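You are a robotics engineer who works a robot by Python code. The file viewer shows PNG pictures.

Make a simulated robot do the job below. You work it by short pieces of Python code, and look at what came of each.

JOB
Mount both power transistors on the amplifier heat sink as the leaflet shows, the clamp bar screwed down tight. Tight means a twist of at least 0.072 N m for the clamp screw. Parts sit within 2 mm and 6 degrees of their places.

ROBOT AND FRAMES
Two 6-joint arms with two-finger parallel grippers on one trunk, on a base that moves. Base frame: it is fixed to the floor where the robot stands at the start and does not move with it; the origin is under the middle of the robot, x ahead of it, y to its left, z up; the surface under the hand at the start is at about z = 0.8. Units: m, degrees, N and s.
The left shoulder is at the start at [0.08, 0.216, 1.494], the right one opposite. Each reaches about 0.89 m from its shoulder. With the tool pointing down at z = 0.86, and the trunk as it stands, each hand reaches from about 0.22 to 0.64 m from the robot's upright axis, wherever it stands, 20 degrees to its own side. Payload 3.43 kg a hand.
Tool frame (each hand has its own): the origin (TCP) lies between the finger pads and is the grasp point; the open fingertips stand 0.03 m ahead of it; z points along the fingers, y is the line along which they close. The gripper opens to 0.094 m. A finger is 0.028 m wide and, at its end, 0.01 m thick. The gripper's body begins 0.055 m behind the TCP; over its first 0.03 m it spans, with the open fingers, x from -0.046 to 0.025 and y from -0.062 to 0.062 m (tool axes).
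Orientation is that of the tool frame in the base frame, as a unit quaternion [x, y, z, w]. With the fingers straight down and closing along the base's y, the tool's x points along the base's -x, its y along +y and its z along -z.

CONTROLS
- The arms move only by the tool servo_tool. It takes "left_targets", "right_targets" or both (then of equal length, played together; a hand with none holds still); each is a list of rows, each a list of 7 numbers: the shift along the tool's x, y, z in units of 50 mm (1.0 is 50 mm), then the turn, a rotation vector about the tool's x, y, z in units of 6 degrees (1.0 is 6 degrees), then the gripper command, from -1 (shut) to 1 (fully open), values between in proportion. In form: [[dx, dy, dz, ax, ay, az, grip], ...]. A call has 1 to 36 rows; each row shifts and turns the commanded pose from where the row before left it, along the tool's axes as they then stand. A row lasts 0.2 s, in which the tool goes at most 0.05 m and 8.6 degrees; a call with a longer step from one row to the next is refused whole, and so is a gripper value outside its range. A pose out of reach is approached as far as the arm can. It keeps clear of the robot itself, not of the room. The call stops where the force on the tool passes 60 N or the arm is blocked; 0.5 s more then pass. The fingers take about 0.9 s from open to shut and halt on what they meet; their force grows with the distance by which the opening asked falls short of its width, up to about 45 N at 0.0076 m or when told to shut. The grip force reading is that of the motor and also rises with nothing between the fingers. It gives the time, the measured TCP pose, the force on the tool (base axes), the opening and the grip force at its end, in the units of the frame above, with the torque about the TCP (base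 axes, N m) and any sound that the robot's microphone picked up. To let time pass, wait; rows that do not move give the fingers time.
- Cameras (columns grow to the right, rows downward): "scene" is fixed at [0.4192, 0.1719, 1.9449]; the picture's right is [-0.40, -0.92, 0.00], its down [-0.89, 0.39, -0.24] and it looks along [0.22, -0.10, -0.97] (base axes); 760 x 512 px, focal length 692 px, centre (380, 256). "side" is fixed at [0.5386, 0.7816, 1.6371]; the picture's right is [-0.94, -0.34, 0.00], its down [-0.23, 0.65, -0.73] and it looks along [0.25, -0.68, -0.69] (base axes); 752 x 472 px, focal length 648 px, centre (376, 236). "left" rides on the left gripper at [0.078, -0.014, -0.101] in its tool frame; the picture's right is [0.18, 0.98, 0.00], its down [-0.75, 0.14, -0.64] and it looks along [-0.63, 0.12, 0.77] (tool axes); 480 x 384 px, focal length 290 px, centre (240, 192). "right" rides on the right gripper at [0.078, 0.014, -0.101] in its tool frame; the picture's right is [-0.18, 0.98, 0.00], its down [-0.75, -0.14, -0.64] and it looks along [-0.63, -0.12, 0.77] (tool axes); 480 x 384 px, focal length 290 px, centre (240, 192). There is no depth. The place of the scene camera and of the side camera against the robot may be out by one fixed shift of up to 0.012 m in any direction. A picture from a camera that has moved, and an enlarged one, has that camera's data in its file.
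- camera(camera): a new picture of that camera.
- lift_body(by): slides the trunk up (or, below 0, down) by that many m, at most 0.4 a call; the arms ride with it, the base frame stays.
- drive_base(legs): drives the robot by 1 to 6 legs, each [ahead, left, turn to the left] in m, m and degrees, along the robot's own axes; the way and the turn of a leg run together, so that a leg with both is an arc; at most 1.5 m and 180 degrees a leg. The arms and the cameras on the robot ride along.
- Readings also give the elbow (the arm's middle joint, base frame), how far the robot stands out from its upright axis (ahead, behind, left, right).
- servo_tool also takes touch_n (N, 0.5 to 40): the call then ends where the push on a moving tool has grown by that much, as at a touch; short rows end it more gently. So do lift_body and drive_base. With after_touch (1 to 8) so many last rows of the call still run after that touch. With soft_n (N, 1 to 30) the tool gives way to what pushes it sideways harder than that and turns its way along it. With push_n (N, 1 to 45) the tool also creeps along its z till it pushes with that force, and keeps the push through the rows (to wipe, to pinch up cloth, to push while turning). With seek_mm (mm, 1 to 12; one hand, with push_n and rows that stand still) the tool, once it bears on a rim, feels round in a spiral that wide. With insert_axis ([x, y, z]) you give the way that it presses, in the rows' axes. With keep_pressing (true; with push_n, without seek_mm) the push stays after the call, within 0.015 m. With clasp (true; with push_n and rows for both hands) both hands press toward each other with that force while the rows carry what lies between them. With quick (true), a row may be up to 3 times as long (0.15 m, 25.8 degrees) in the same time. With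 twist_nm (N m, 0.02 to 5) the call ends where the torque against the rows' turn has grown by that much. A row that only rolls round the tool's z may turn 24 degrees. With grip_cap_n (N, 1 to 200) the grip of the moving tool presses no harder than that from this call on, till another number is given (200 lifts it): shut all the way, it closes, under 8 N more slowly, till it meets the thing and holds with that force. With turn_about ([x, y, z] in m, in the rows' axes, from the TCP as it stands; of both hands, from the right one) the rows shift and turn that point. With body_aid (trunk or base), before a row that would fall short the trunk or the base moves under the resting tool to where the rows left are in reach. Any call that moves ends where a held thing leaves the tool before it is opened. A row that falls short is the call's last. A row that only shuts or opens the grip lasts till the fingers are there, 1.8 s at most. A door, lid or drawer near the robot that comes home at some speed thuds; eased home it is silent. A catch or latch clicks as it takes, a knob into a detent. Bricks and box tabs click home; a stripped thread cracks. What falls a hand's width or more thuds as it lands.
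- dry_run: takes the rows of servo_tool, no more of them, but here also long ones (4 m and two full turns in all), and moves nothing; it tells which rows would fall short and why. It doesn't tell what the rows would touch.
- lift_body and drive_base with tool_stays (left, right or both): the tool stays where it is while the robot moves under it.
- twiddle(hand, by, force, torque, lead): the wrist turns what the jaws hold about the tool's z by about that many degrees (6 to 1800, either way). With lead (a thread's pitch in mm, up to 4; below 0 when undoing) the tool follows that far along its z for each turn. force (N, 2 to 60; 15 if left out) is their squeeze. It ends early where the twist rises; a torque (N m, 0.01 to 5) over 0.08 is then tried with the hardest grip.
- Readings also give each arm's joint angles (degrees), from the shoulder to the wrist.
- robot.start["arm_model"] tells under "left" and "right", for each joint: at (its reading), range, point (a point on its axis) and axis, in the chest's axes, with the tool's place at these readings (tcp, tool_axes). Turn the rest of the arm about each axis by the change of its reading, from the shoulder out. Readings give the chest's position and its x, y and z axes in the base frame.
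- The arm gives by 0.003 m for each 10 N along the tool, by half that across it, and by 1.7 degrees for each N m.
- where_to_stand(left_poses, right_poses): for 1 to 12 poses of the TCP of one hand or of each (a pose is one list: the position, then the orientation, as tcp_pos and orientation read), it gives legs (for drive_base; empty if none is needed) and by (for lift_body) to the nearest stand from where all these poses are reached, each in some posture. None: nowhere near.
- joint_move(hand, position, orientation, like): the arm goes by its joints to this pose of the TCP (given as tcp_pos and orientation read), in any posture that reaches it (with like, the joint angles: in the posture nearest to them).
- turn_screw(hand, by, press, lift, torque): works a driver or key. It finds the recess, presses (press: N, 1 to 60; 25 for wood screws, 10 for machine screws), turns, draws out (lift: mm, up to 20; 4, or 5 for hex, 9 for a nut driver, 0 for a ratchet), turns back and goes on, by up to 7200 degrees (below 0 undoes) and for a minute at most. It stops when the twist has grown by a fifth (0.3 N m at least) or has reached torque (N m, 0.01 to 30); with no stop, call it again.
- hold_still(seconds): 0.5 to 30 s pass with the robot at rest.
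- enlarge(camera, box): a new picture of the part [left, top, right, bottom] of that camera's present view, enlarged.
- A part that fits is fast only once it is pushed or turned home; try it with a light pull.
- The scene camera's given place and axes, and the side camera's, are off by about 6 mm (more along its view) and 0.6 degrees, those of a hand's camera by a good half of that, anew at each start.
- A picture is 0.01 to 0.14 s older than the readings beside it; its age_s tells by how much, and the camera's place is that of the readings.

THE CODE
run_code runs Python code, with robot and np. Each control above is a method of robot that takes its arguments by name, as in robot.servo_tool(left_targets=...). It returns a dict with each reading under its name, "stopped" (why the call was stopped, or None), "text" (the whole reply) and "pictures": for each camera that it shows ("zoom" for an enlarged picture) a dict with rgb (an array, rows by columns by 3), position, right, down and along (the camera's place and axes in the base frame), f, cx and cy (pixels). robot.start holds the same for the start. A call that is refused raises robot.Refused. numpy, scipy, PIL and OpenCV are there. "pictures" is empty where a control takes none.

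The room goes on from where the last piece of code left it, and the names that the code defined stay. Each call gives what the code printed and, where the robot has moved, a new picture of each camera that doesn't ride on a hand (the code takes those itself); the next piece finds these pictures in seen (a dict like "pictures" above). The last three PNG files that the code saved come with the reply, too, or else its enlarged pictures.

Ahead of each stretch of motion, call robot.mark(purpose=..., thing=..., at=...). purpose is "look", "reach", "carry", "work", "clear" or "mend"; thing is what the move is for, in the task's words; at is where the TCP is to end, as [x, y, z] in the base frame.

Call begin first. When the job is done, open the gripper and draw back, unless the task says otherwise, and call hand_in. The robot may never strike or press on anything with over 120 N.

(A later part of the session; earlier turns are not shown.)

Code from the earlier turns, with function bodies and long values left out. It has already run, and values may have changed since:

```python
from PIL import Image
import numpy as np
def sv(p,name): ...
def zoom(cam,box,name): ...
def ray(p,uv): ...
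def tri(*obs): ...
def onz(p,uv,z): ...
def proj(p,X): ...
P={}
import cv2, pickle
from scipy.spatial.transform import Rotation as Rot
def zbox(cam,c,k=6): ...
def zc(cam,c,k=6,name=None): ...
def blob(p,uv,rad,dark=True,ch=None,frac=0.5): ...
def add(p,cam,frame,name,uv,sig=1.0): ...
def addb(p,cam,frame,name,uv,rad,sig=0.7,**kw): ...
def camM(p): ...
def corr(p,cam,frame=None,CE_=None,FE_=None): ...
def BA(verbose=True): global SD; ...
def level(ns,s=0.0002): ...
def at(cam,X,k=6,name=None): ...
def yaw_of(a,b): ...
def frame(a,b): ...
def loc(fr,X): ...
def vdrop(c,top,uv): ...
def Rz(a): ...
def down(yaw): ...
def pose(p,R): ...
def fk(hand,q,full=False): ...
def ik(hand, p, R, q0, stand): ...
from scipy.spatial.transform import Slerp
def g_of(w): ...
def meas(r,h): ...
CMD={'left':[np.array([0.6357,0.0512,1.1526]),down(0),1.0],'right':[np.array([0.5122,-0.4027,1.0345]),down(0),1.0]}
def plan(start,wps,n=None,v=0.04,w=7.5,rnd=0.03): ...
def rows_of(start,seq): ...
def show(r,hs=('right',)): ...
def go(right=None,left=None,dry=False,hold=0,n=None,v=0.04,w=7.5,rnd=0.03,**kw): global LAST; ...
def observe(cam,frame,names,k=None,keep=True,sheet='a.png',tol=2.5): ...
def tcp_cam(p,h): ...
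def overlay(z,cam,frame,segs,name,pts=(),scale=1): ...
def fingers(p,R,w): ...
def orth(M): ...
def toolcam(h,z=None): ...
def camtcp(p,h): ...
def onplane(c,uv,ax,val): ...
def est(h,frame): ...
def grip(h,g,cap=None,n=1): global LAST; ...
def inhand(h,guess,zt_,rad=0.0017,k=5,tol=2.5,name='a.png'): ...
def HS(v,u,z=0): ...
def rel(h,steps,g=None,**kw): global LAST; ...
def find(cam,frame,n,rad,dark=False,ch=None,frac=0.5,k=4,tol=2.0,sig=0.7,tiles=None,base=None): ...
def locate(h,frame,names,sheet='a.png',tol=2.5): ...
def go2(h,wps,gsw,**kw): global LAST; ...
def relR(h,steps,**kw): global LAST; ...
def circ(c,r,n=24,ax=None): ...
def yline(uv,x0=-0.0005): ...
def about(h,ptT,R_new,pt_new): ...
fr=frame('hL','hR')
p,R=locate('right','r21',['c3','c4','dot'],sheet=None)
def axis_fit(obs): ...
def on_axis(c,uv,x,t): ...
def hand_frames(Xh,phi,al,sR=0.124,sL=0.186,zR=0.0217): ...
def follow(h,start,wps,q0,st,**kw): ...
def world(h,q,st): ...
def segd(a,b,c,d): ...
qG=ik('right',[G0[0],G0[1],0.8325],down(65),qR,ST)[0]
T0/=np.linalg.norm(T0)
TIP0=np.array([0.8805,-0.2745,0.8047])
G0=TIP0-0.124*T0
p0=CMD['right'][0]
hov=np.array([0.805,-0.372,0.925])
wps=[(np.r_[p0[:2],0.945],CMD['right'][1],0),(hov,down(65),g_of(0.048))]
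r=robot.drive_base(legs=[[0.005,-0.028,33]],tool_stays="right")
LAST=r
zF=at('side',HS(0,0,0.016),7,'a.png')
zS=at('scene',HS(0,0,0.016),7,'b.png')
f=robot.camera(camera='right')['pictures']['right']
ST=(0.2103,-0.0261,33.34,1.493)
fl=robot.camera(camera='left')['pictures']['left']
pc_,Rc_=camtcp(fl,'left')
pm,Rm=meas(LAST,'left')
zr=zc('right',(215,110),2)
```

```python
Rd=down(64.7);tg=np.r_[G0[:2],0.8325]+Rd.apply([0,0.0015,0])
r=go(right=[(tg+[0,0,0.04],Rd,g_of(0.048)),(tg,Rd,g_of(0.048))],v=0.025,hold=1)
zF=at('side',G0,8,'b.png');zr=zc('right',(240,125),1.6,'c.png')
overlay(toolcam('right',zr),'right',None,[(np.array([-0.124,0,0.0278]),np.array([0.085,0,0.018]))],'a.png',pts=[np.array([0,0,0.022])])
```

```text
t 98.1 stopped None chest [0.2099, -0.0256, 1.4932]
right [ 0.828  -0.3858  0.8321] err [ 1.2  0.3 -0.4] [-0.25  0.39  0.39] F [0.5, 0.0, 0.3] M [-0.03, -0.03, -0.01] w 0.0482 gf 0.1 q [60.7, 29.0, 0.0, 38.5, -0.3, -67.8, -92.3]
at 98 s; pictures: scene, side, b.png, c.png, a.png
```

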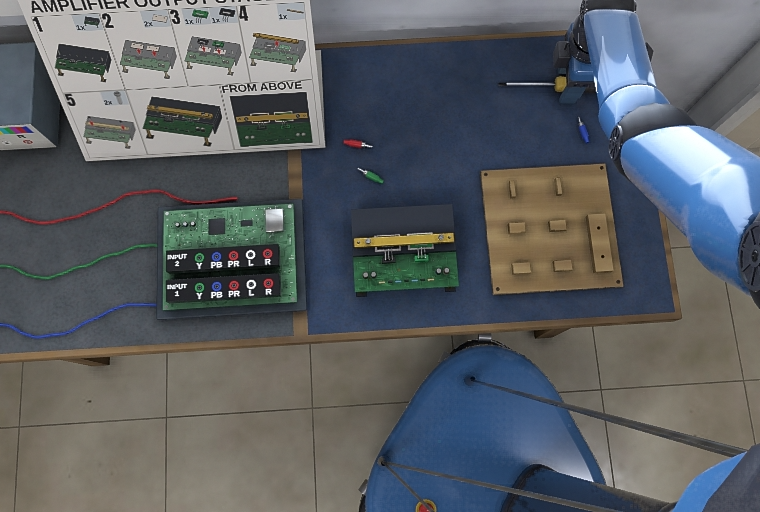

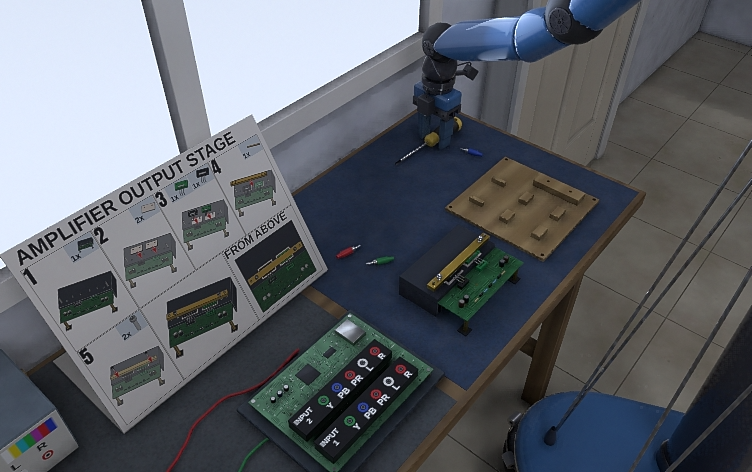

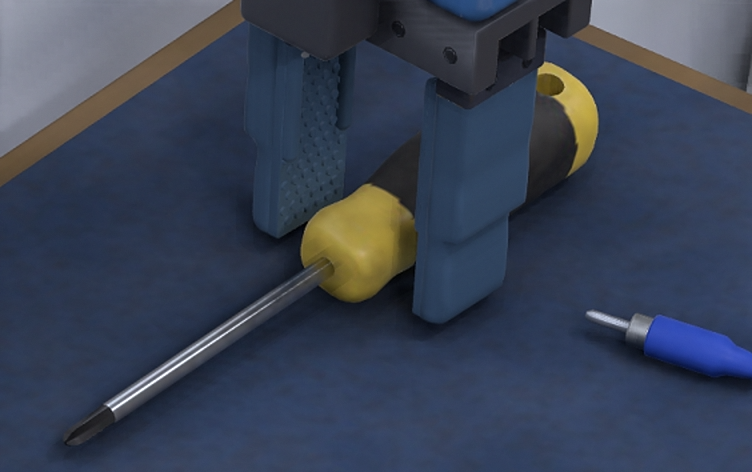

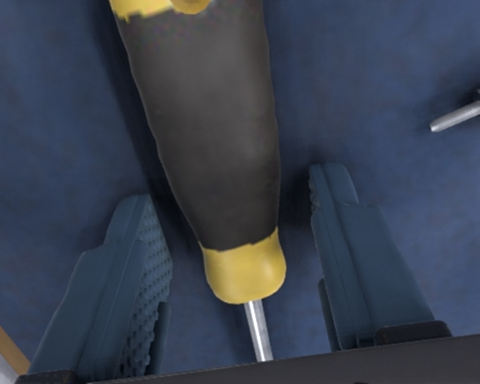

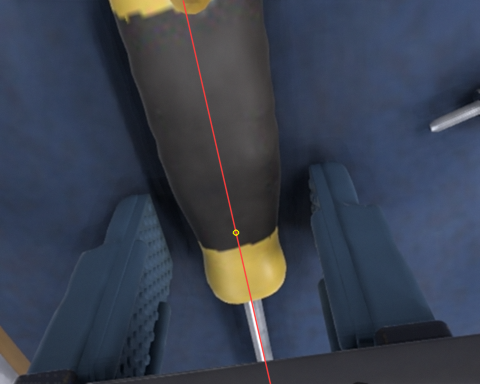

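```python
r=grip('right',-1,35)
zF=at('side',G0+0.02*T0,7,'a.png');zS=at('scene',G0+0.07*T0,8,'b.png');zrD=zc('right',(240,120),1.6,'c.png')
f=robot.camera(camera='right')['pictures']['right'];print(camtcp(f,'right')[0],np.degrees((camtcp(f,'right')[1]*CMD['right'][1].inv()).as_rotvec()))
PICK=[CMD['right'][0].copy(),CMD['right'][1]]
```

```text
t 99.5 stopped None chest [0.2095, -0.0254, 1.4932]
right [ 0.8277 -0.3856  0.8325] err [0.9 0.5 0. ] [ 0.04  0.16 -0.02] F [-0.4, 0.5, 0.1] M [-0.03, -0.01, 0.02] w 0.0288 gf 30.5 q [60.8, 28.9, 0.0, 38.8, 0.0, -67.8, -92.1]
[ 0.826  -0.3858  0.8332] [ 0.0096  0.1506 -0.1516]
at 100 s; pictures: scene, side, a.png, b.png, c.png
```

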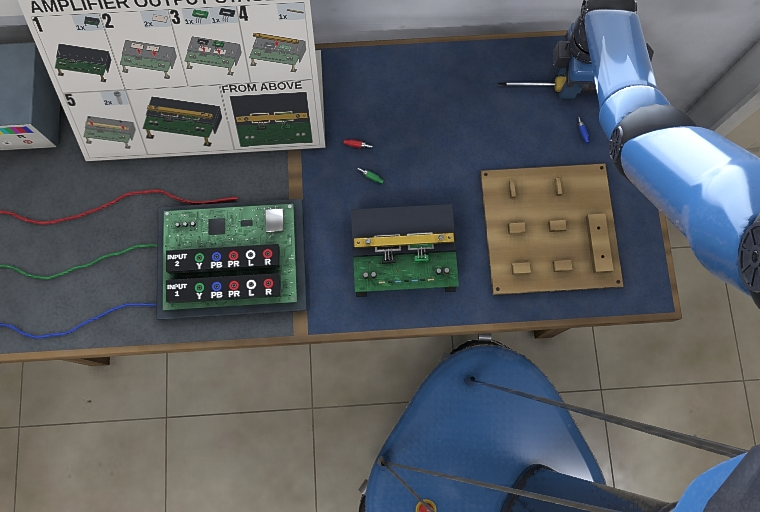

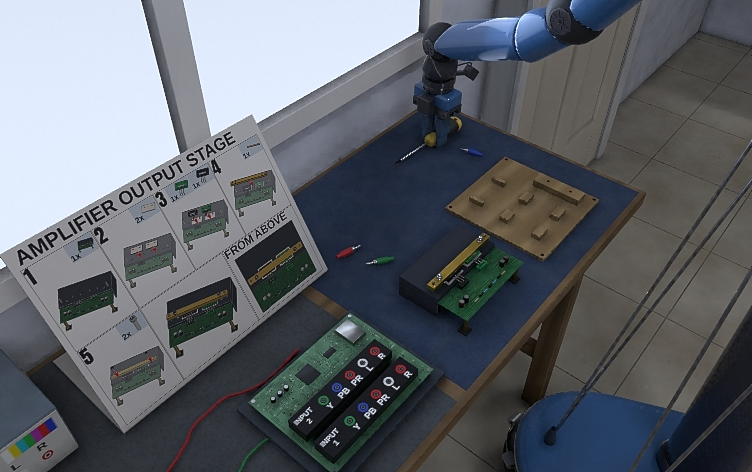

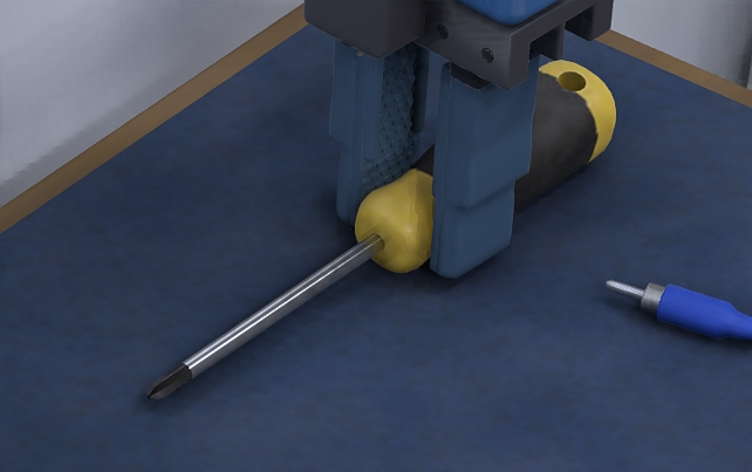

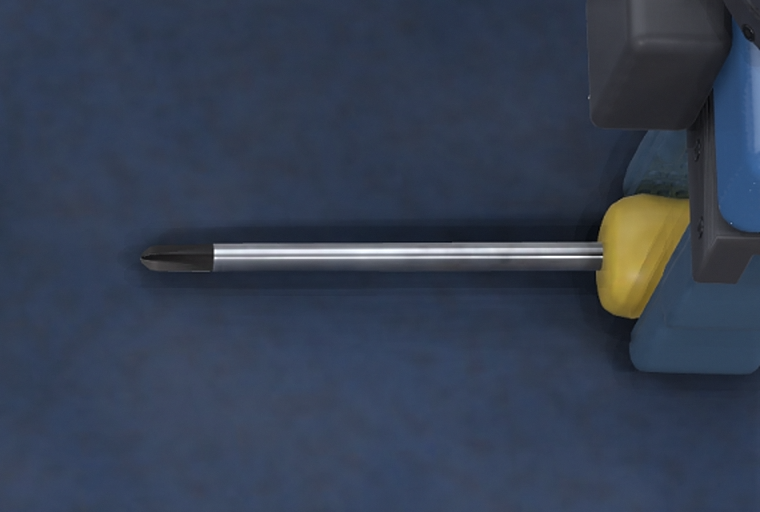

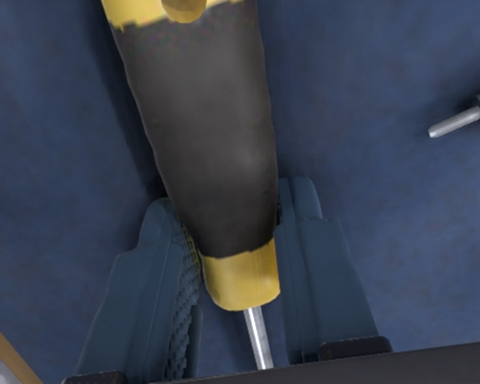

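```python
cF,cS=corr(zF,'side'),corr(zS,'scene')
x0,t=axis_fit([(cS,[(214,257.3),(600,256)]),(cF,[(188,371),(378,242)])]);t*=np.sign(t[1]);tp=on_axis(cS,(140,258.5),x0,t)
Rk=Rot.from_rotvec(np.radians([0.02,0.15,-0.08]))*PICK[1];pk=np.array([0.8265,-0.3858,0.8325])
print('tip in tool',Rk.inv().apply(tp-pk),'dir',Rk.inv().apply(t))
Xh=np.array([0.70,-0.02,0.99])
(pr,RR),(pl,RL),th=hand_frames(Xh,-90,40)
p0=CMD['right'][0]
wR=[(np.r_[p0[:2],0.90],CMD['right'][1],-1),(np.array([0.77,-0.24,0.945]),down(-15),-1),(pr,RR,-1)]
wL=[(np.array([0.36,0.33,1.02]),Slerp([0,1],Rot.concatenate([CMD['left'][1],RL]))(0.5),1.0),(np.array([0.53,0.15,1.06]),RL,g_of(0.062))]
print(np.degrees((CMD['left'][1].inv()*RL).magnitude()),RL.as_matrix())
r=go(right=wR,left=wL,dry=True,w=8.0)
Q,e=follow('left',CMD['left'],wL,LAST['left_joint angles'],ST);print(Q[::3].round(0),e)
```

```text
tip in tool [-0.1234 -0.0022  0.0303] dir [-0.9982 -0.0009  0.0599]
164.17571775503094 [[-0.      1.      0.    ]
 [ 0.766   0.     -0.6428]
 [-0.6428 -0.     -0.766 ]]
25 rows: left hand would fall short: row 2, 3, 4, 5, 6 (row 2: the arm would meet the robot's body; short by 0.003 m and 1.0 degrees; another posture of the arm reaches the last pose; with body_aid the robot looks for a place from which the rows are in reach)
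[[  54.  -12.    0.  122.    1. -110.  -16.]
 [  48.  -16.    0.  126.    9. -111.  -27.]
 [  39.  -18.    0.  128.   16. -112.  -37.]
 [  29.  -18.    0.  127.   24. -113.  -45.]
 [  17.  -16.    0.  125.   30. -113.  -53.]
 [   5.  -12.    0.  122.   36. -113.  -60.]
 [  -7.   -6.    0.  117.   40. -113.  -69.]
 [ -17.    2.    0.  109.   43. -114.  -81.]] 3.3327176359505904e-11
at 100 s; pictures: scene, side
```

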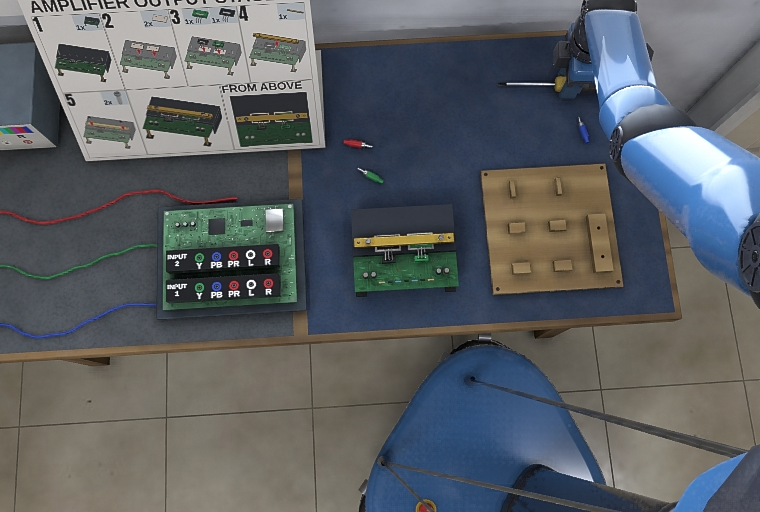

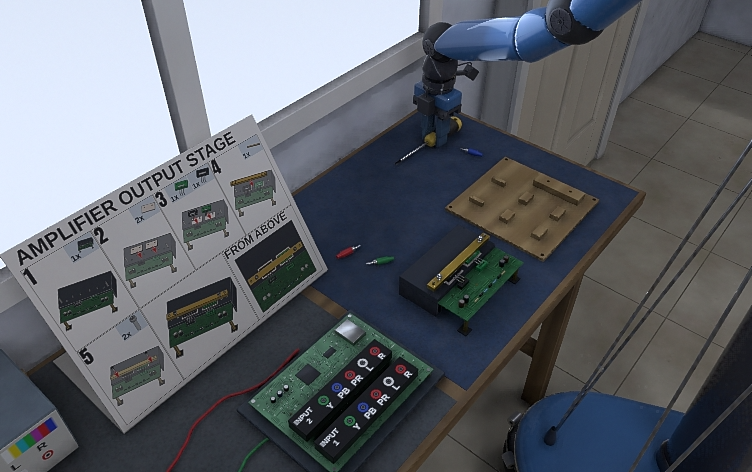

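```python
sl=Slerp([0,1],Rot.concatenate([CMD['left'][1],RL]))
wL=[(np.array([0.40,0.42,1.02]),sl(0.42),1.0),(np.array([0.54,0.15,1.055]),RL,g_of(0.062))]
r=go(right=wR,left=wL,dry=True,w=8.0)
if 'short' not in r['text']:
    robot.mark(purpose="carry",thing="screwdriver, to the left hand",at=[float(x) for x in pr])
    r=go(right=wR,left=wL,w=8.0,hold=3)
    zF=at('side',Xh+0.02*th,5,'a.png');zS=at('scene',Xh+0.02*th,5,'b.png');zrE=zc('right',(240,120),1.6,'c.png')
    for h in('right','left'):
        f=robot.camera(camera=h)['pictures'][h];print(h,camtcp(f,h)[0],np.degrees((camtcp(f,h)[1]*CMD[h][1].inv()).as_rotvec()))
```

```text
25 rows: every row is in reach
t 105.4 stopped None chest [0.2098, -0.0254, 1.4932]
right [ 0.7014 -0.0367  1.0051] err [ 1.4 -0.1  1.2] [-0.06  0.22  0.1 ] F [-0.3, 0.1, -0.2] M [0.01, 0.0, 0.01] w 0.0288 gf 30.9 q [39.3, -7.7, 0.0, 105.8, 50.6, -100.0, 92.5]
left [0.5387 0.1527 1.0544] err [-1.3  2.7 -0.6] [-0.02  0.18  0.02] F [-0.3, -1.0, 0.1] M [-0.04, 0.03, 0.02] w 0.0626 gf 0.1 q [-20.8, 6.8, 0.0, 103.1, 43.1, -113.2, -86.0]
right [ 0.7006 -0.0368  1.0038] [-0.004   0.2474  0.0587]
left [0.5379 0.1507 1.0546] [-0.0699  0.3386 -0.0839]
at 105 s; pictures: scene, side, a.png, b.png, c.png
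```

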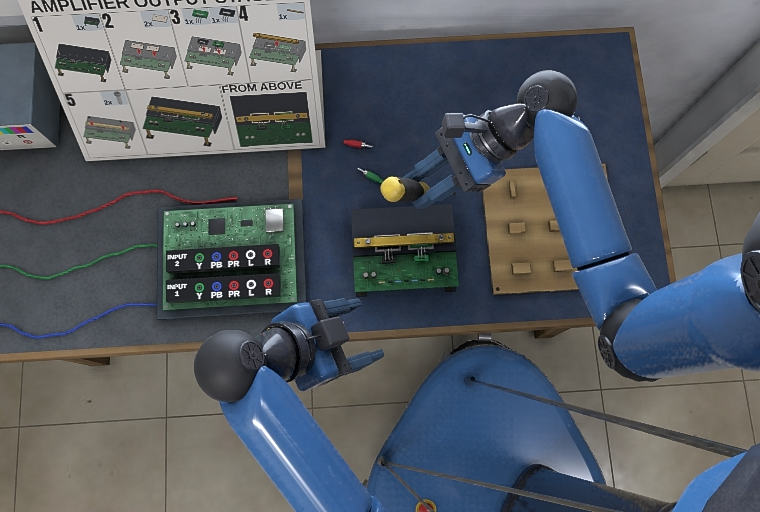

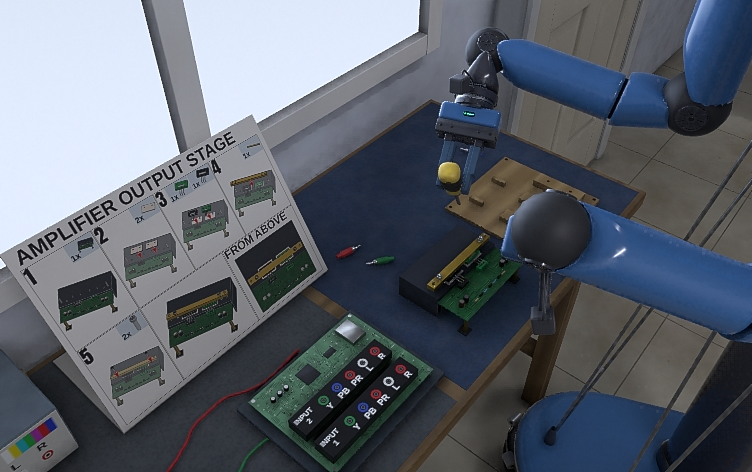

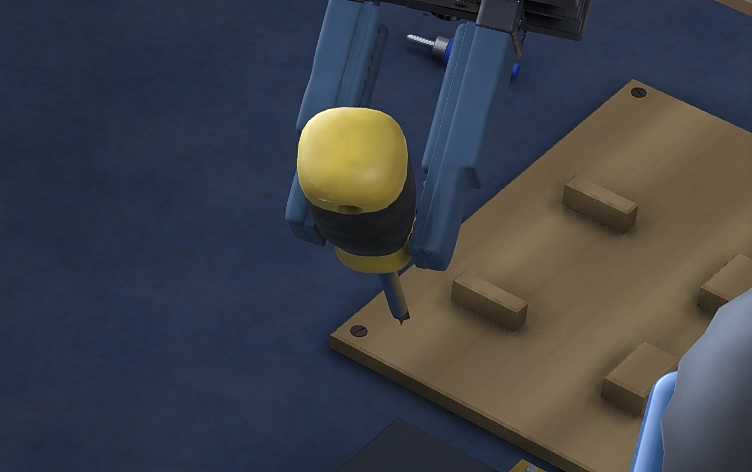

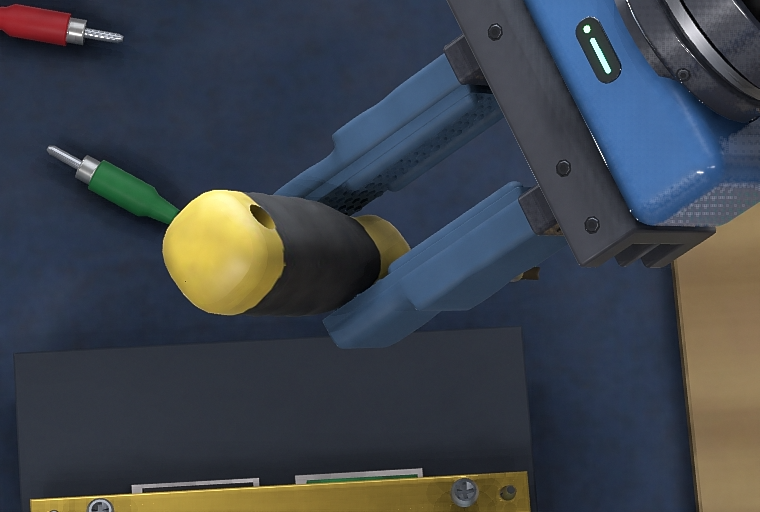

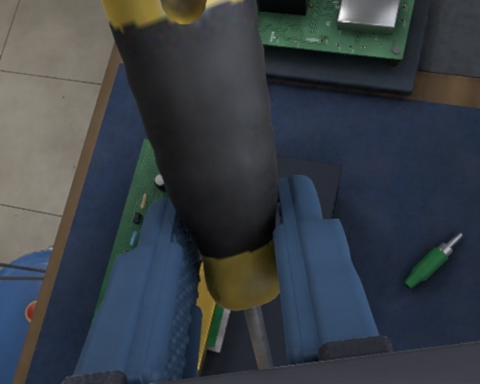

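```python
cF,cS=corr(zF,'side'),corr(zS,'scene')
cap,e1=tri((cS,(223.5,252.5)),(cF,(353,160)));tp,e2=tri((cS,(541,274.5)),(cF,(402.5,324)))
tD=(tp-cap)/np.linalg.norm(tp-cap);print(cap,e1,tp,e2,np.linalg.norm(tp-cap),tD,th)
f=robot.camera(camera='right')['pictures']['right'];pR,RRm=camtcp(f,'right')
print('in right: cap',RRm.inv().apply(cap-pR),'tip',RRm.inv().apply(tp-pR),'dir',RRm.inv().apply(tD))
for k,uv in [('R3',(495,32)),('R2',(0,0)),('R1',(563.5,168)),('R0',(592,225))]:print(k,proj(cS,pR+RRm.apply(P[k])),uv)
fl=robot.camera(camera='left')['pictures']['left'];Image.fromarray(cv2.resize(np.asarray(fl['rgb']).astype(np.uint8),None,fx=2,fy=2)).save('a.png')
pL,RLm=camtcp(fl,'left')
zSL=at('scene',pL+RLm.apply([0,0,-0.03]),6);overlay(zSL,'scene',0,fingers(pL,RLm,0.0626),'b.png',pts=[pL+RLm.apply(P[k]) for k in['R0','R1','R2','R3']])
```

```text
[0.699  0.0209 1.0454] [np.float64(0.12), np.float64(0.12)] [ 0.7002 -0.0958  0.8864] [np.float64(0.09), np.float64(0.09)] 0.19720271140578938 [ 0.006  -0.5916 -0.8062] [ 0.     -0.6428 -0.766 ]
in right: cap [ 0.069  -0.0017  0.0175] tip [-0.1278  0.      0.0303] dir [-0.9978  0.0089  0.0651]
R3 [464.2437 -26.7181] (495, 32)
R2 [492.0772  28.4337] (0, 0)
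R1 [560.194  164.0724] (563.5, 168)
R0 [588.6852 220.9593] (592, 225)
at 105 s; pictures: a.png, b.png
```

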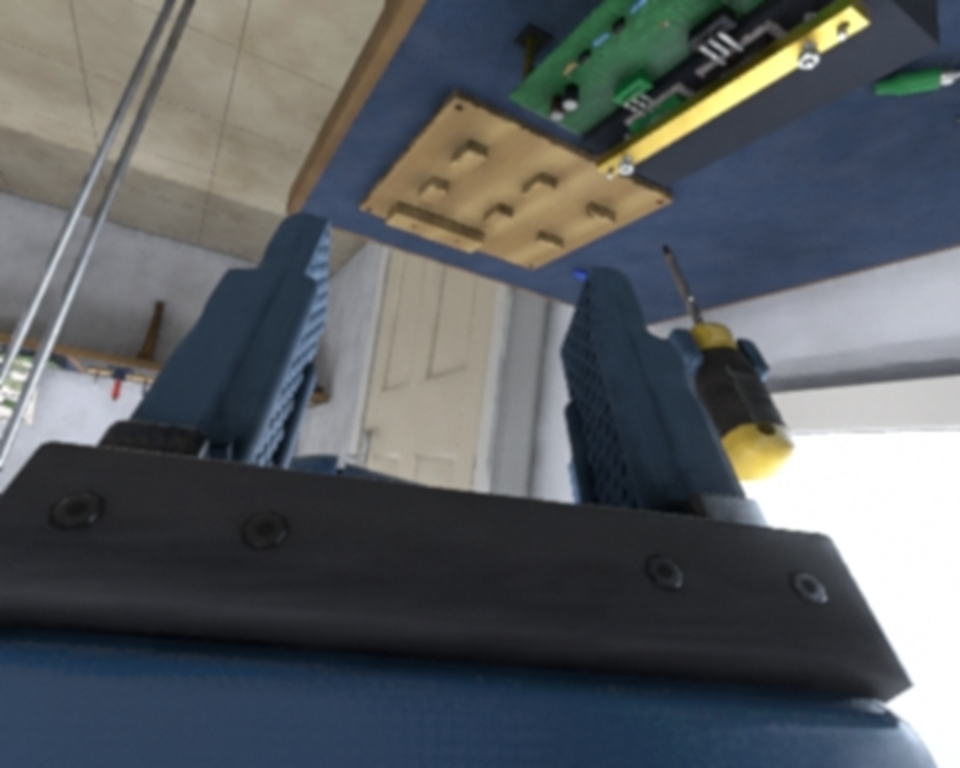

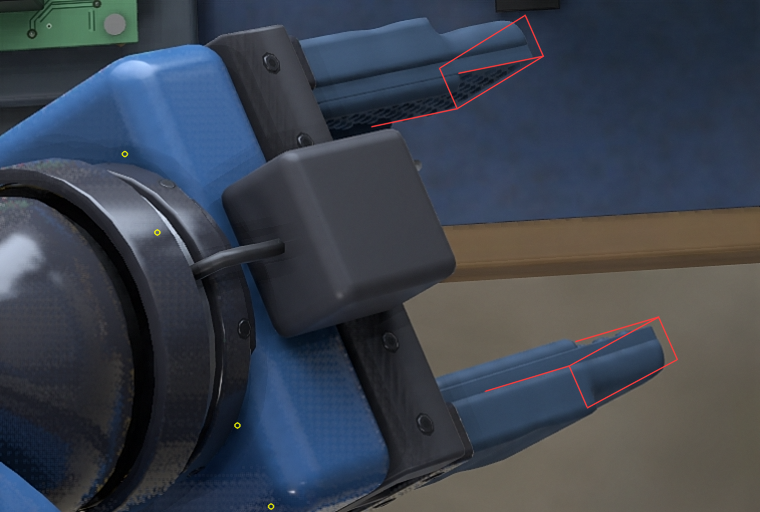

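```python
cSL=corr(zSL,'scene')
for k,uv in zip(['R3','R2','R1','R0'],[(271,62),(304,140),(391,341),(425,423)]):print(k,proj(cSL,pL+RLm.apply(P[k]*[-1,1,1])),uv)
pm,Rm=meas(LAST,'left');CMD['left'][0]=(pL+pm)/2
A0=cap+tD*((pR-cap)@tD);print('axis point at the right fingers',A0,RRm.inv().apply(A0-pR))
yL=RL.apply([0,1,0]);yL-=tD*(yL@tD);yL/=np.linalg.norm(yL);RL2=Rot.from_matrix(np.stack([np.cross(yL,tD),yL,tD],1))
RLc=Rot.from_rotvec(np.radians([0.04,-0.25,0]))*RL2
pl2=A0-0.059*tD
wL=[(pl2-0.085*tD+[-0.015,0,0],RLc,g_of(0.062)),(pl2-0.06*tD,RLc,g_of(0.062)),(pl2,RLc,g_of(0.062))]
r=go(left=wL,dry=True,v=0.025)
if 'short' not in r['text']:
    robot.mark(purpose="reach",thing="screwdriver handle",at=[float(x) for x in pl2])
    r=go(left=wL,v=0.025,hold=3,rnd=0.02)
    fl=robot.camera(camera='left')['pictures']['left'];pL,RLm=camtcp(fl,'left');print(pL,np.degrees((RLm*RL2.inv()).as_rotvec()))
    zSL=at('scene',pl2-0.02*tD,5,'b.png');zl=zc('left',(240,110),1.8,'c.png')
    overlay(toolcam('left',zl),'left',None,[(np.array([0,0,-0.026]),np.array([0,0,0.183]))],'a.png',pts=[np.array([0,0,0.183]),np.array([0,0,0.08])],scale=2)
```

```text
R3 [280.7159  54.2796] (271, 62)
R2 [314.8966 134.8177] (304, 140)
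R1 [399.4617 332.982 ] (391, 341)
R0 [435.0735 416.1901] (425, 423)
axis point at the right fingers [ 0.6994 -0.0191  0.9908] [ 0.0014 -0.0011  0.0219]
13 rows: every row is in reach
t 108.7 stopped None chest [0.2099, -0.0254, 1.4932]
left [0.6998 0.0154 1.0375] err [ 0.7 -0.4 -0.9] [-0.02  0.02 -0.21] F [0.3, -0.2, 0.3] M [0.02, 0.01, -0.01] w 0.0626 gf 0.1 q [-39.8, 32.1, 0.0, 64.1, 35.9, -90.8, -81.4]
[0.6998 0.0152 1.0377] [ 0.0878 -0.0948 -0.1274]
at 109 s; pictures: scene, side, b.png, c.png, a.png
```

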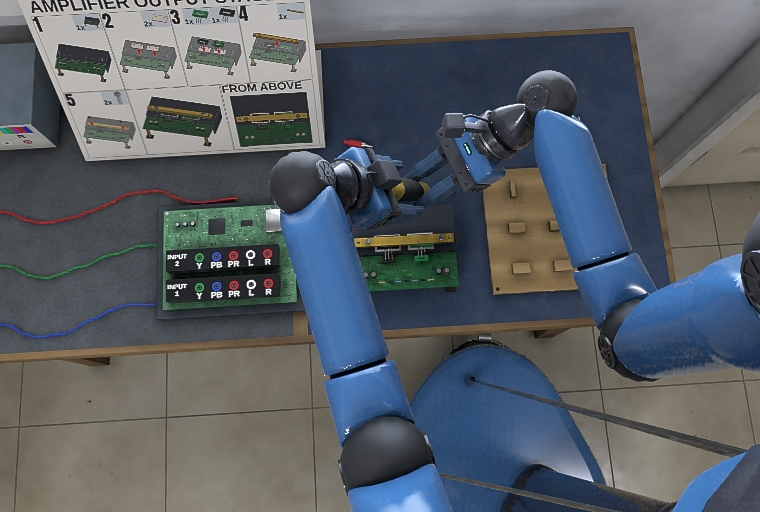

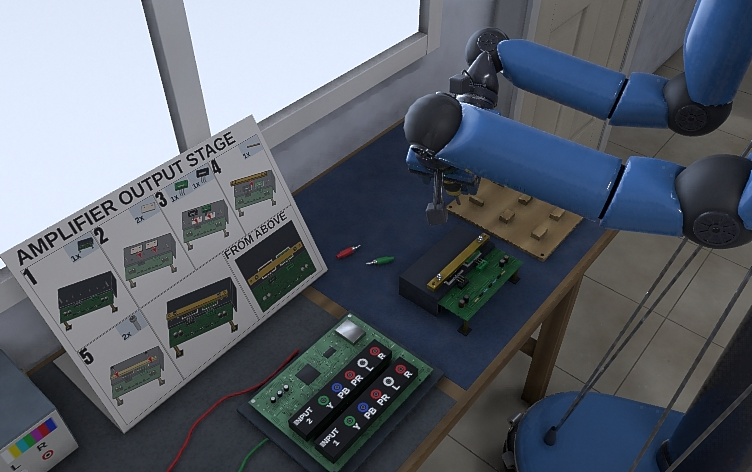

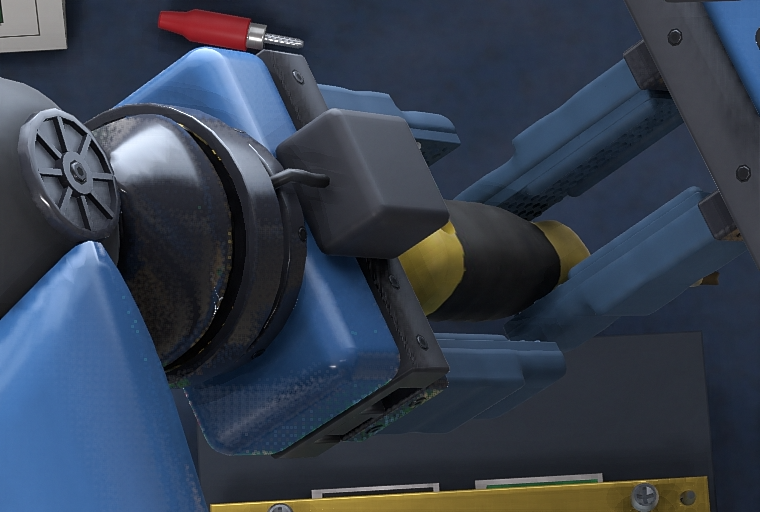

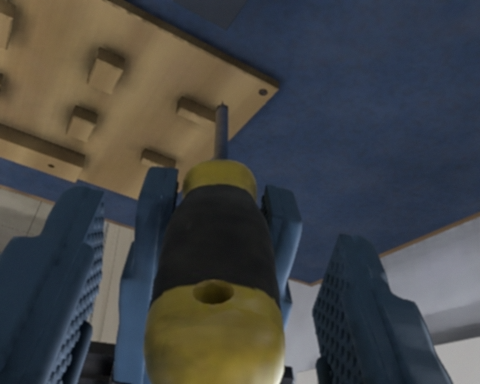

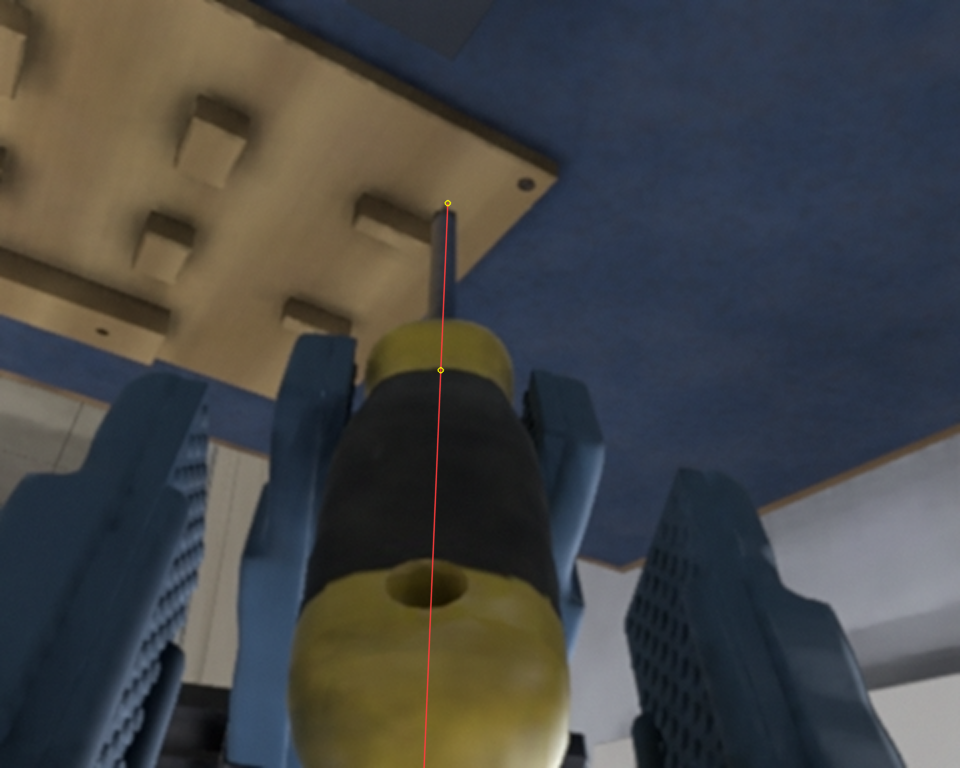

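```python
cSL=corr(zSL,'scene')
for k,uv in zip(['R3','R1','R0'],[(297,77),(395,282),(422,342)]):print(k,proj(cSL,pL+RLm.apply(P[k]*[-1,1,1])),uv)
zl=zc('left',(230,150),2.5,'c.png');ct=corr(toolcam('left',zl),'left')
def sq(z,a,n=40,e=3.2):
    pts=[np.array([a*np.sign(np.cos(t))*abs(np.cos(t))**(2/e),a*np.sign(np.sin(t))*abs(np.sin(t))**(2/e),z]) for t in np.linspace(0,2*np.pi,n+1)];return list(zip(pts,pts[1:]))
overlay(toolcam('left',zl),'left',None,sq(-0.008,0.0158)+sq(0.071,0.0132),'a.png',pts=[np.array([0.0158,0,-0.013])],scale=2)
print('cap, tip in left tool',RLm.inv().apply(cap-pL),RLm.inv().apply(tp-pL))
f=robot.camera(camera='right')['pictures']['right'];sv(f,'b.png')
```

```text
R3 [303.2924  67.6113] (297, 77)
R1 [399.3397 271.383 ] (395, 282)
R0 [428.0599 332.0684] (422, 342)
cap, tip in left tool [ 0.0001 -0.0007 -0.0095] [-0.0002 -0.0007  0.1877]
at 109 s; pictures: c.png, a.png, b.png
```

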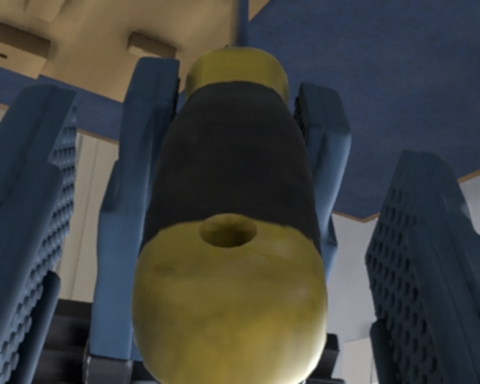

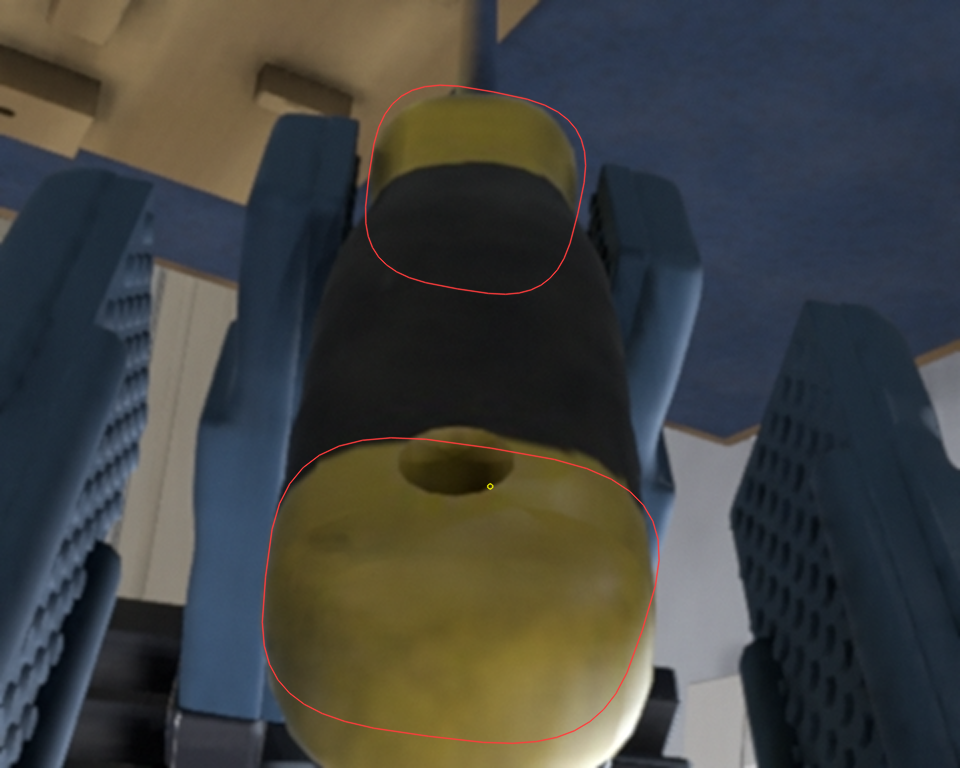

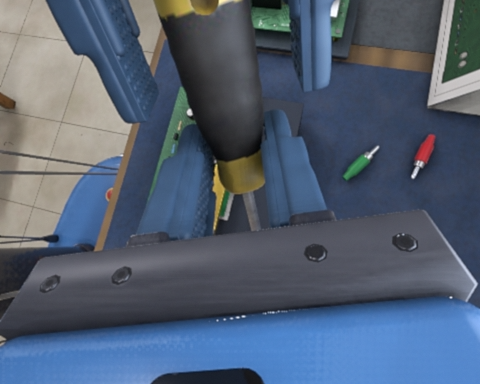

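```python
r=grip('left',-1,200);show(r,['right'])
assert 0.028<r['left_gripper_width']<0.038 and r['left_grip_force']>25
HAND=dict(right=[CMD['right'][0].copy(),CMD['right'][1]],left=[CMD['left'][0].copy(),CMD['left'][1]])
zl=zc('left',(240,110),1.8)
robot.mark(purpose="clear",thing="screwdriver, now in the left hand",at=[0.72,-0.27,1.02])
r=grip('right',g_of(0.055));show(r,['left'])
zl2=zc('left',(240,110),1.8);Image.fromarray(np.hstack([zl['rgb'],zl2['rgb']]).astype(np.uint8)).save('a.png')
zRw=RR.apply([0,0,1]);p0=CMD['right'][0]
wR=[(p0-0.06*zRw,RR,g_of(0.055)),(np.array([0.72,-0.27,1.02]),RR,g_of(0.055))]
RS=down(-15);tgL=P['SL']+[0,0,0.183+0.014]
pl0=CMD['left'][0]
wL=[(pl0+[0,0.012,0.02],CMD['left'][1],-1),(np.array([0.695,0.055,1.085]),Slerp([0,1],Rot.concatenate([CMD['left'][1],RS]))(0.6),-1),(tgL,RS,-1)]
seqR=plan(CMD['right'],wR,v=0.03);seqL=[tuple(CMD['left'])]*4+plan(CMD['left'],wL,v=0.02,w=7,rnd=0.01)
n=max(len(seqR),len(seqL))+2;seqR+=[seqR[-1]]*(n-len(seqR));seqL+=[seqL[-1]]*(n-len(seqL))
for i in range(0,n,2):print(i,seqR[i][0],'tip',seqL[i][0]+seqL[i][1].apply([0,0,0.185]))
A=dict(right_targets=rows_of(CMD['right'],seqR),left_targets=rows_of(CMD['left'],seqL));print(robot.dry_run(**A)['text'])
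```

```text
t 109.7 stopped None chest [0.21, -0.0254, 1.4932]
left [0.7001 0.0152 1.038 ] err [ 1.  -0.6 -0.4] [ 0.06  0.09 -0.23] F [1.4, 1.1, 0.0] M [0.0, -0.03, -0.01] w 0.0331 gf 45.5 q [-39.8, 32.1, 0.0, 64.2, 35.9, -90.8, -81.3]
t 109.7 stopped None chest [0.21, -0.0254, 1.4932]
right [ 0.7014 -0.0371  1.005 ] err [ 1.4 -0.5  1.1] [-0.06  0.15  0.25] F [-0.8, -2.0, -2.9] M [-0.01, -0.04, 0.05] w 0.0288 gf 30.9 q [39.3, -7.7, 0.0, 105.7, 50.6, -100.1, 92.3]
t 110.5 stopped None chest [0.2099, -0.0255, 1.4932]
right [ 0.7018 -0.0371  1.0048] err [ 1.8 -0.5  0.9] [0.05 0.11 0.14] F [-0.2, -0.3, -0.2] M [0.01, 0.03, -0.03] w 0.0549 gf 0.1 q [39.3, -7.6, 0.0, 105.6, 50.6, -100.1, 92.3]
t 110.5 stopped None chest [0.2099, -0.0255, 1.4932]
left [0.6998 0.0164 1.0384] err [0.7 0.6 0. ] [-0.02  0.02 -0.21] F [0.1, -0.2, -0.3] M [0.05, -0.03, 0.03] w 0.0331 gf 45.3 q [-39.9, 32.1, 0.0, 64.1, 35.8, -90.8, -81.3]
0 [ 0.7    -0.0439  1.0101] tip [ 0.7008 -0.0936  0.8892]
2 [ 0.7007 -0.0839  1.0373] tip [ 0.7008 -0.0936  0.8892]
4 [ 0.7057 -0.1359  1.0361] tip [ 0.7008 -0.0901  0.895 ]
6 [ 0.7114 -0.1896  1.0297] tip [ 0.7061 -0.0705  0.908 ]
8 [ 0.7171 -0.2432  1.0232] tip [ 0.7136 -0.0463  0.9062]
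10 [ 0.72 -0.27  1.02] tip [ 0.7167 -0.02    0.9055]
12 [ 0.72 -0.27  1.02] tip [0.7152 0.0073 0.9061]
14 [ 0.72 -0.27  1.02] tip [0.7083 0.0315 0.8957]
16 [ 0.72 -0.27  1.02] tip [0.6969 0.054  0.8857]
18 [ 0.72 -0.27  1.02] tip [0.6898 0.0645 0.8815]
20 [ 0.72 -0.27  1.02] tip [0.6898 0.0645 0.8815]
right hand would fall short: row 5, 6, 7, 8, 9, 10 (row 5: joint 5 at its end (1 is at the shoulder); short by 0.009 m and 0.0 degrees; no clear posture reaches the last pose from here; it does with the base -0.1 m ahead and 0.0 to the left; it does with the tool turned by [0.0, -10.0, -11.0] degrees about the base axes; with body_aid the robot looks for a place from which the rows are in reach)
at 111 s; pictures: scene, side, a.png
```

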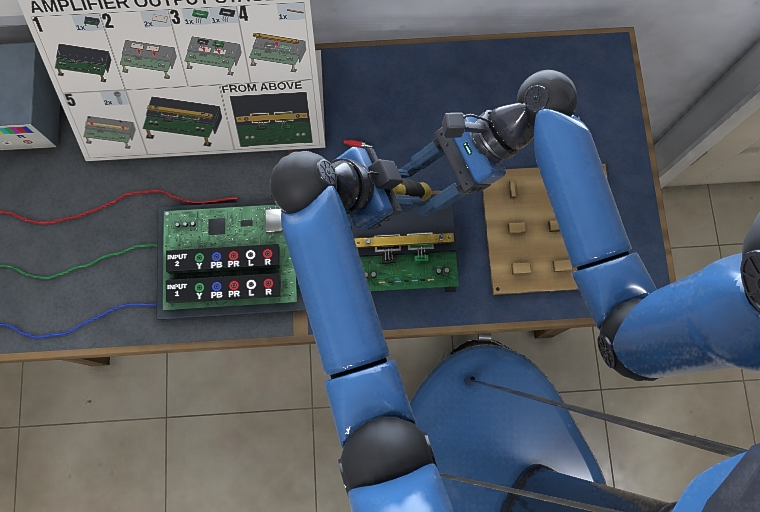

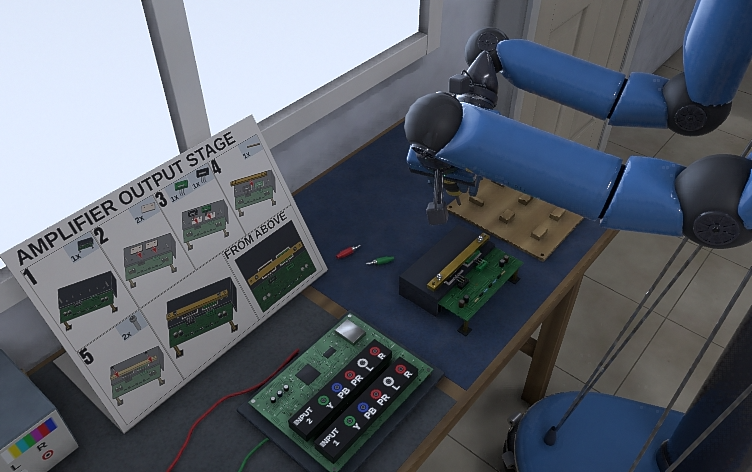

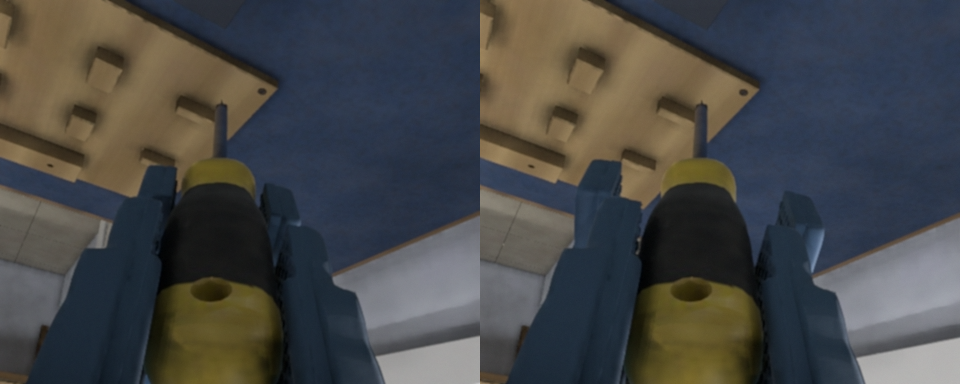

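```python
RW=Rz(-28)*RR
wR=[(p0-0.055*zRw,RR,g_of(0.055)),(np.array([0.70,-0.25,1.0]),RW,g_of(0.055))]
seqR=plan(CMD['right'],wR,v=0.03);seqR+=[seqR[-1]]*(n-len(seqR))
A=dict(right_targets=rows_of(CMD['right'],seqR),left_targets=rows_of(CMD['left'],seqL));txt=robot.dry_run(**A)['text'];print(txt)
if 'short' not in txt:
    robot.mark(purpose="carry",thing="screwdriver, to the left clamp screw",at=[float(x) for x in tgL])
    r=robot.servo_tool(**A);LAST=r;CMD['right']=list(seqR[-1]);CMD['left']=list(seqL[-1]);show(r,['left','right'])
    zF=at('side',P['SL']+[0,0,0.012],12,'a.png');zl=zc('left',(235,62),5,'b.png');zF2=at('side',P['SL']+[0,0,0.07],4.5,'c.png')
```

```text
every row is in reach
t 114.8 stopped None chest [0.2099, -0.0254, 1.4932]
left [0.692  0.0641 1.0656] err [ 2.2 -0.4 -0.9] [0.01 0.11 0.05] F [-0.7, 0.5, -0.8] M [0.01, 0.0, 0.01] w 0.033 gf 45.4 q [-47.5, 34.3, 0.0, 72.5, 0.0, -106.8, -0.9]
right [ 0.7008 -0.2497  1.0027] err [0.8 0.3 2.7] [-0.09  0.11  0.15] F [-0.6, -0.3, 0.1] M [-0.05, 0.0, -0.03] w 0.0549 gf 0.0 q [77.7, -5.0, 0.0, 102.5, 50.3, -107.4, 85.1]
at 115 s; pictures: scene, side, a.png, b.png, c.png
```

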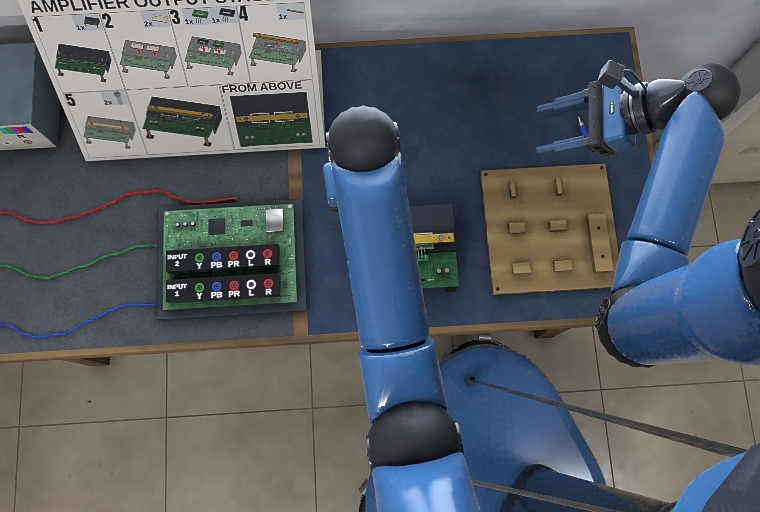

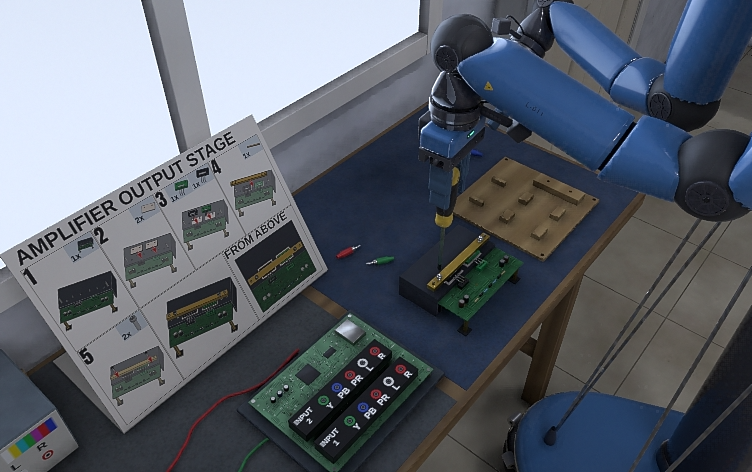

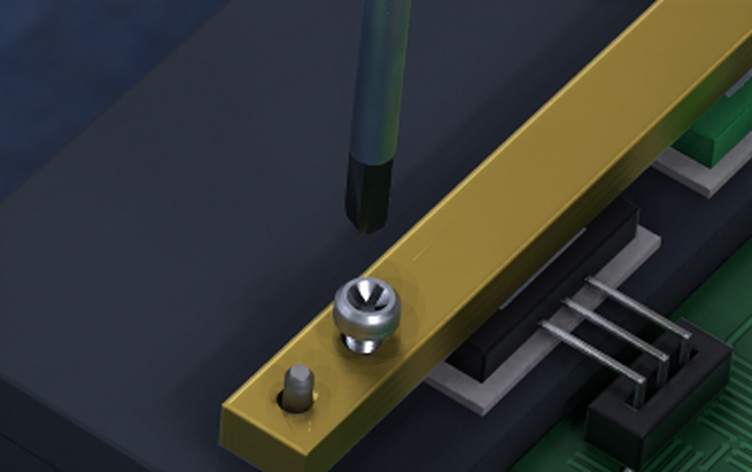

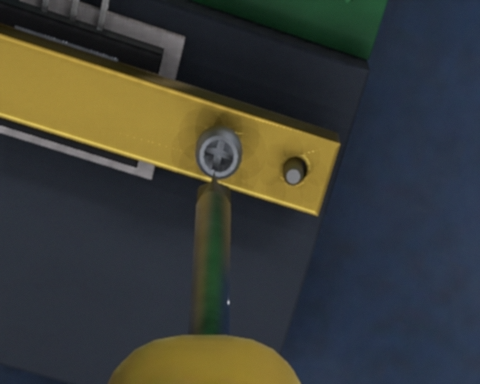

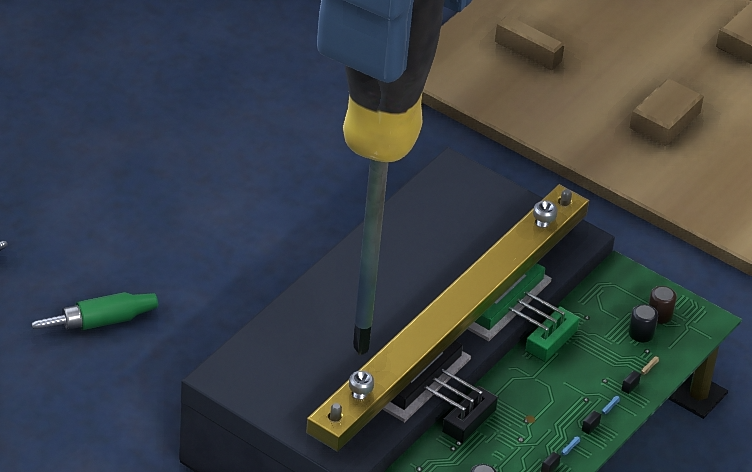

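```python
add(zl,'left','l2','dL',(294.3,176.3),0.8)
p,R=locate('left','l2',['c1','c2','c3','c4','dot'],sheet='c.png',tol=3.5)
ch,cF=corr(zl,'left','l2'),corr(zF,'side');fr=frame('hL','hR')
s,e=tri((ch,(218.5,156.5)),(cF,(368.5,293.5)));print('screw',loc(fr,s),e)
x0,t=axis_fit([(ch,[(213,205),(210.3,330)]),(cF,[(371.5,160),(386.5,5)])]);t*=-np.sign(t[2]);tp=on_axis(cF,(365.5,230),x0,t)
print('axis',t,'tip',loc(fr,tp),'in tool',R.inv().apply(tp-p))
for v in (183,186,190):
    x,e=tri((ch,(213.7,v)),(cF,(365.5,230)));print(v,loc(fr,x),e,R.inv().apply(x-p))
```

```text
{'c1': None, 'c2': None, 'c3': None, 'c4': None, 'dot': None}
l2 cam [0.6908 0.0644 1.0651] fit [0.6905 0.0642 1.065 ] read [0.692, 0.0641, 1.0656] cmd [0.6898 0.0645 1.0665] rot err [0.04 0.16 0.06]
screw [ 0.3 58.8 23.6] [np.float64(0.4), np.float64(0.4)]
axis [ 0.0022 -0.0096 -1.    ] tip [ 2.5 58.6 34.6] in tool [-0.002  -0.001   0.1851]
183 [ 2.1 58.5 34.6] [np.float64(0.27), np.float64(0.27)] [-0.0016 -0.001   0.1851]
186 [ 2.4 58.6 34.7] [np.float64(0.02), np.float64(0.02)] [-0.0018 -0.001   0.185 ]
190 [ 2.7 58.7 34.8] [np.float64(0.32), np.float64(0.32)] [-0.0022 -0.0009  0.1849]
at 115 s; pictures: none, as the robot has not moved
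```

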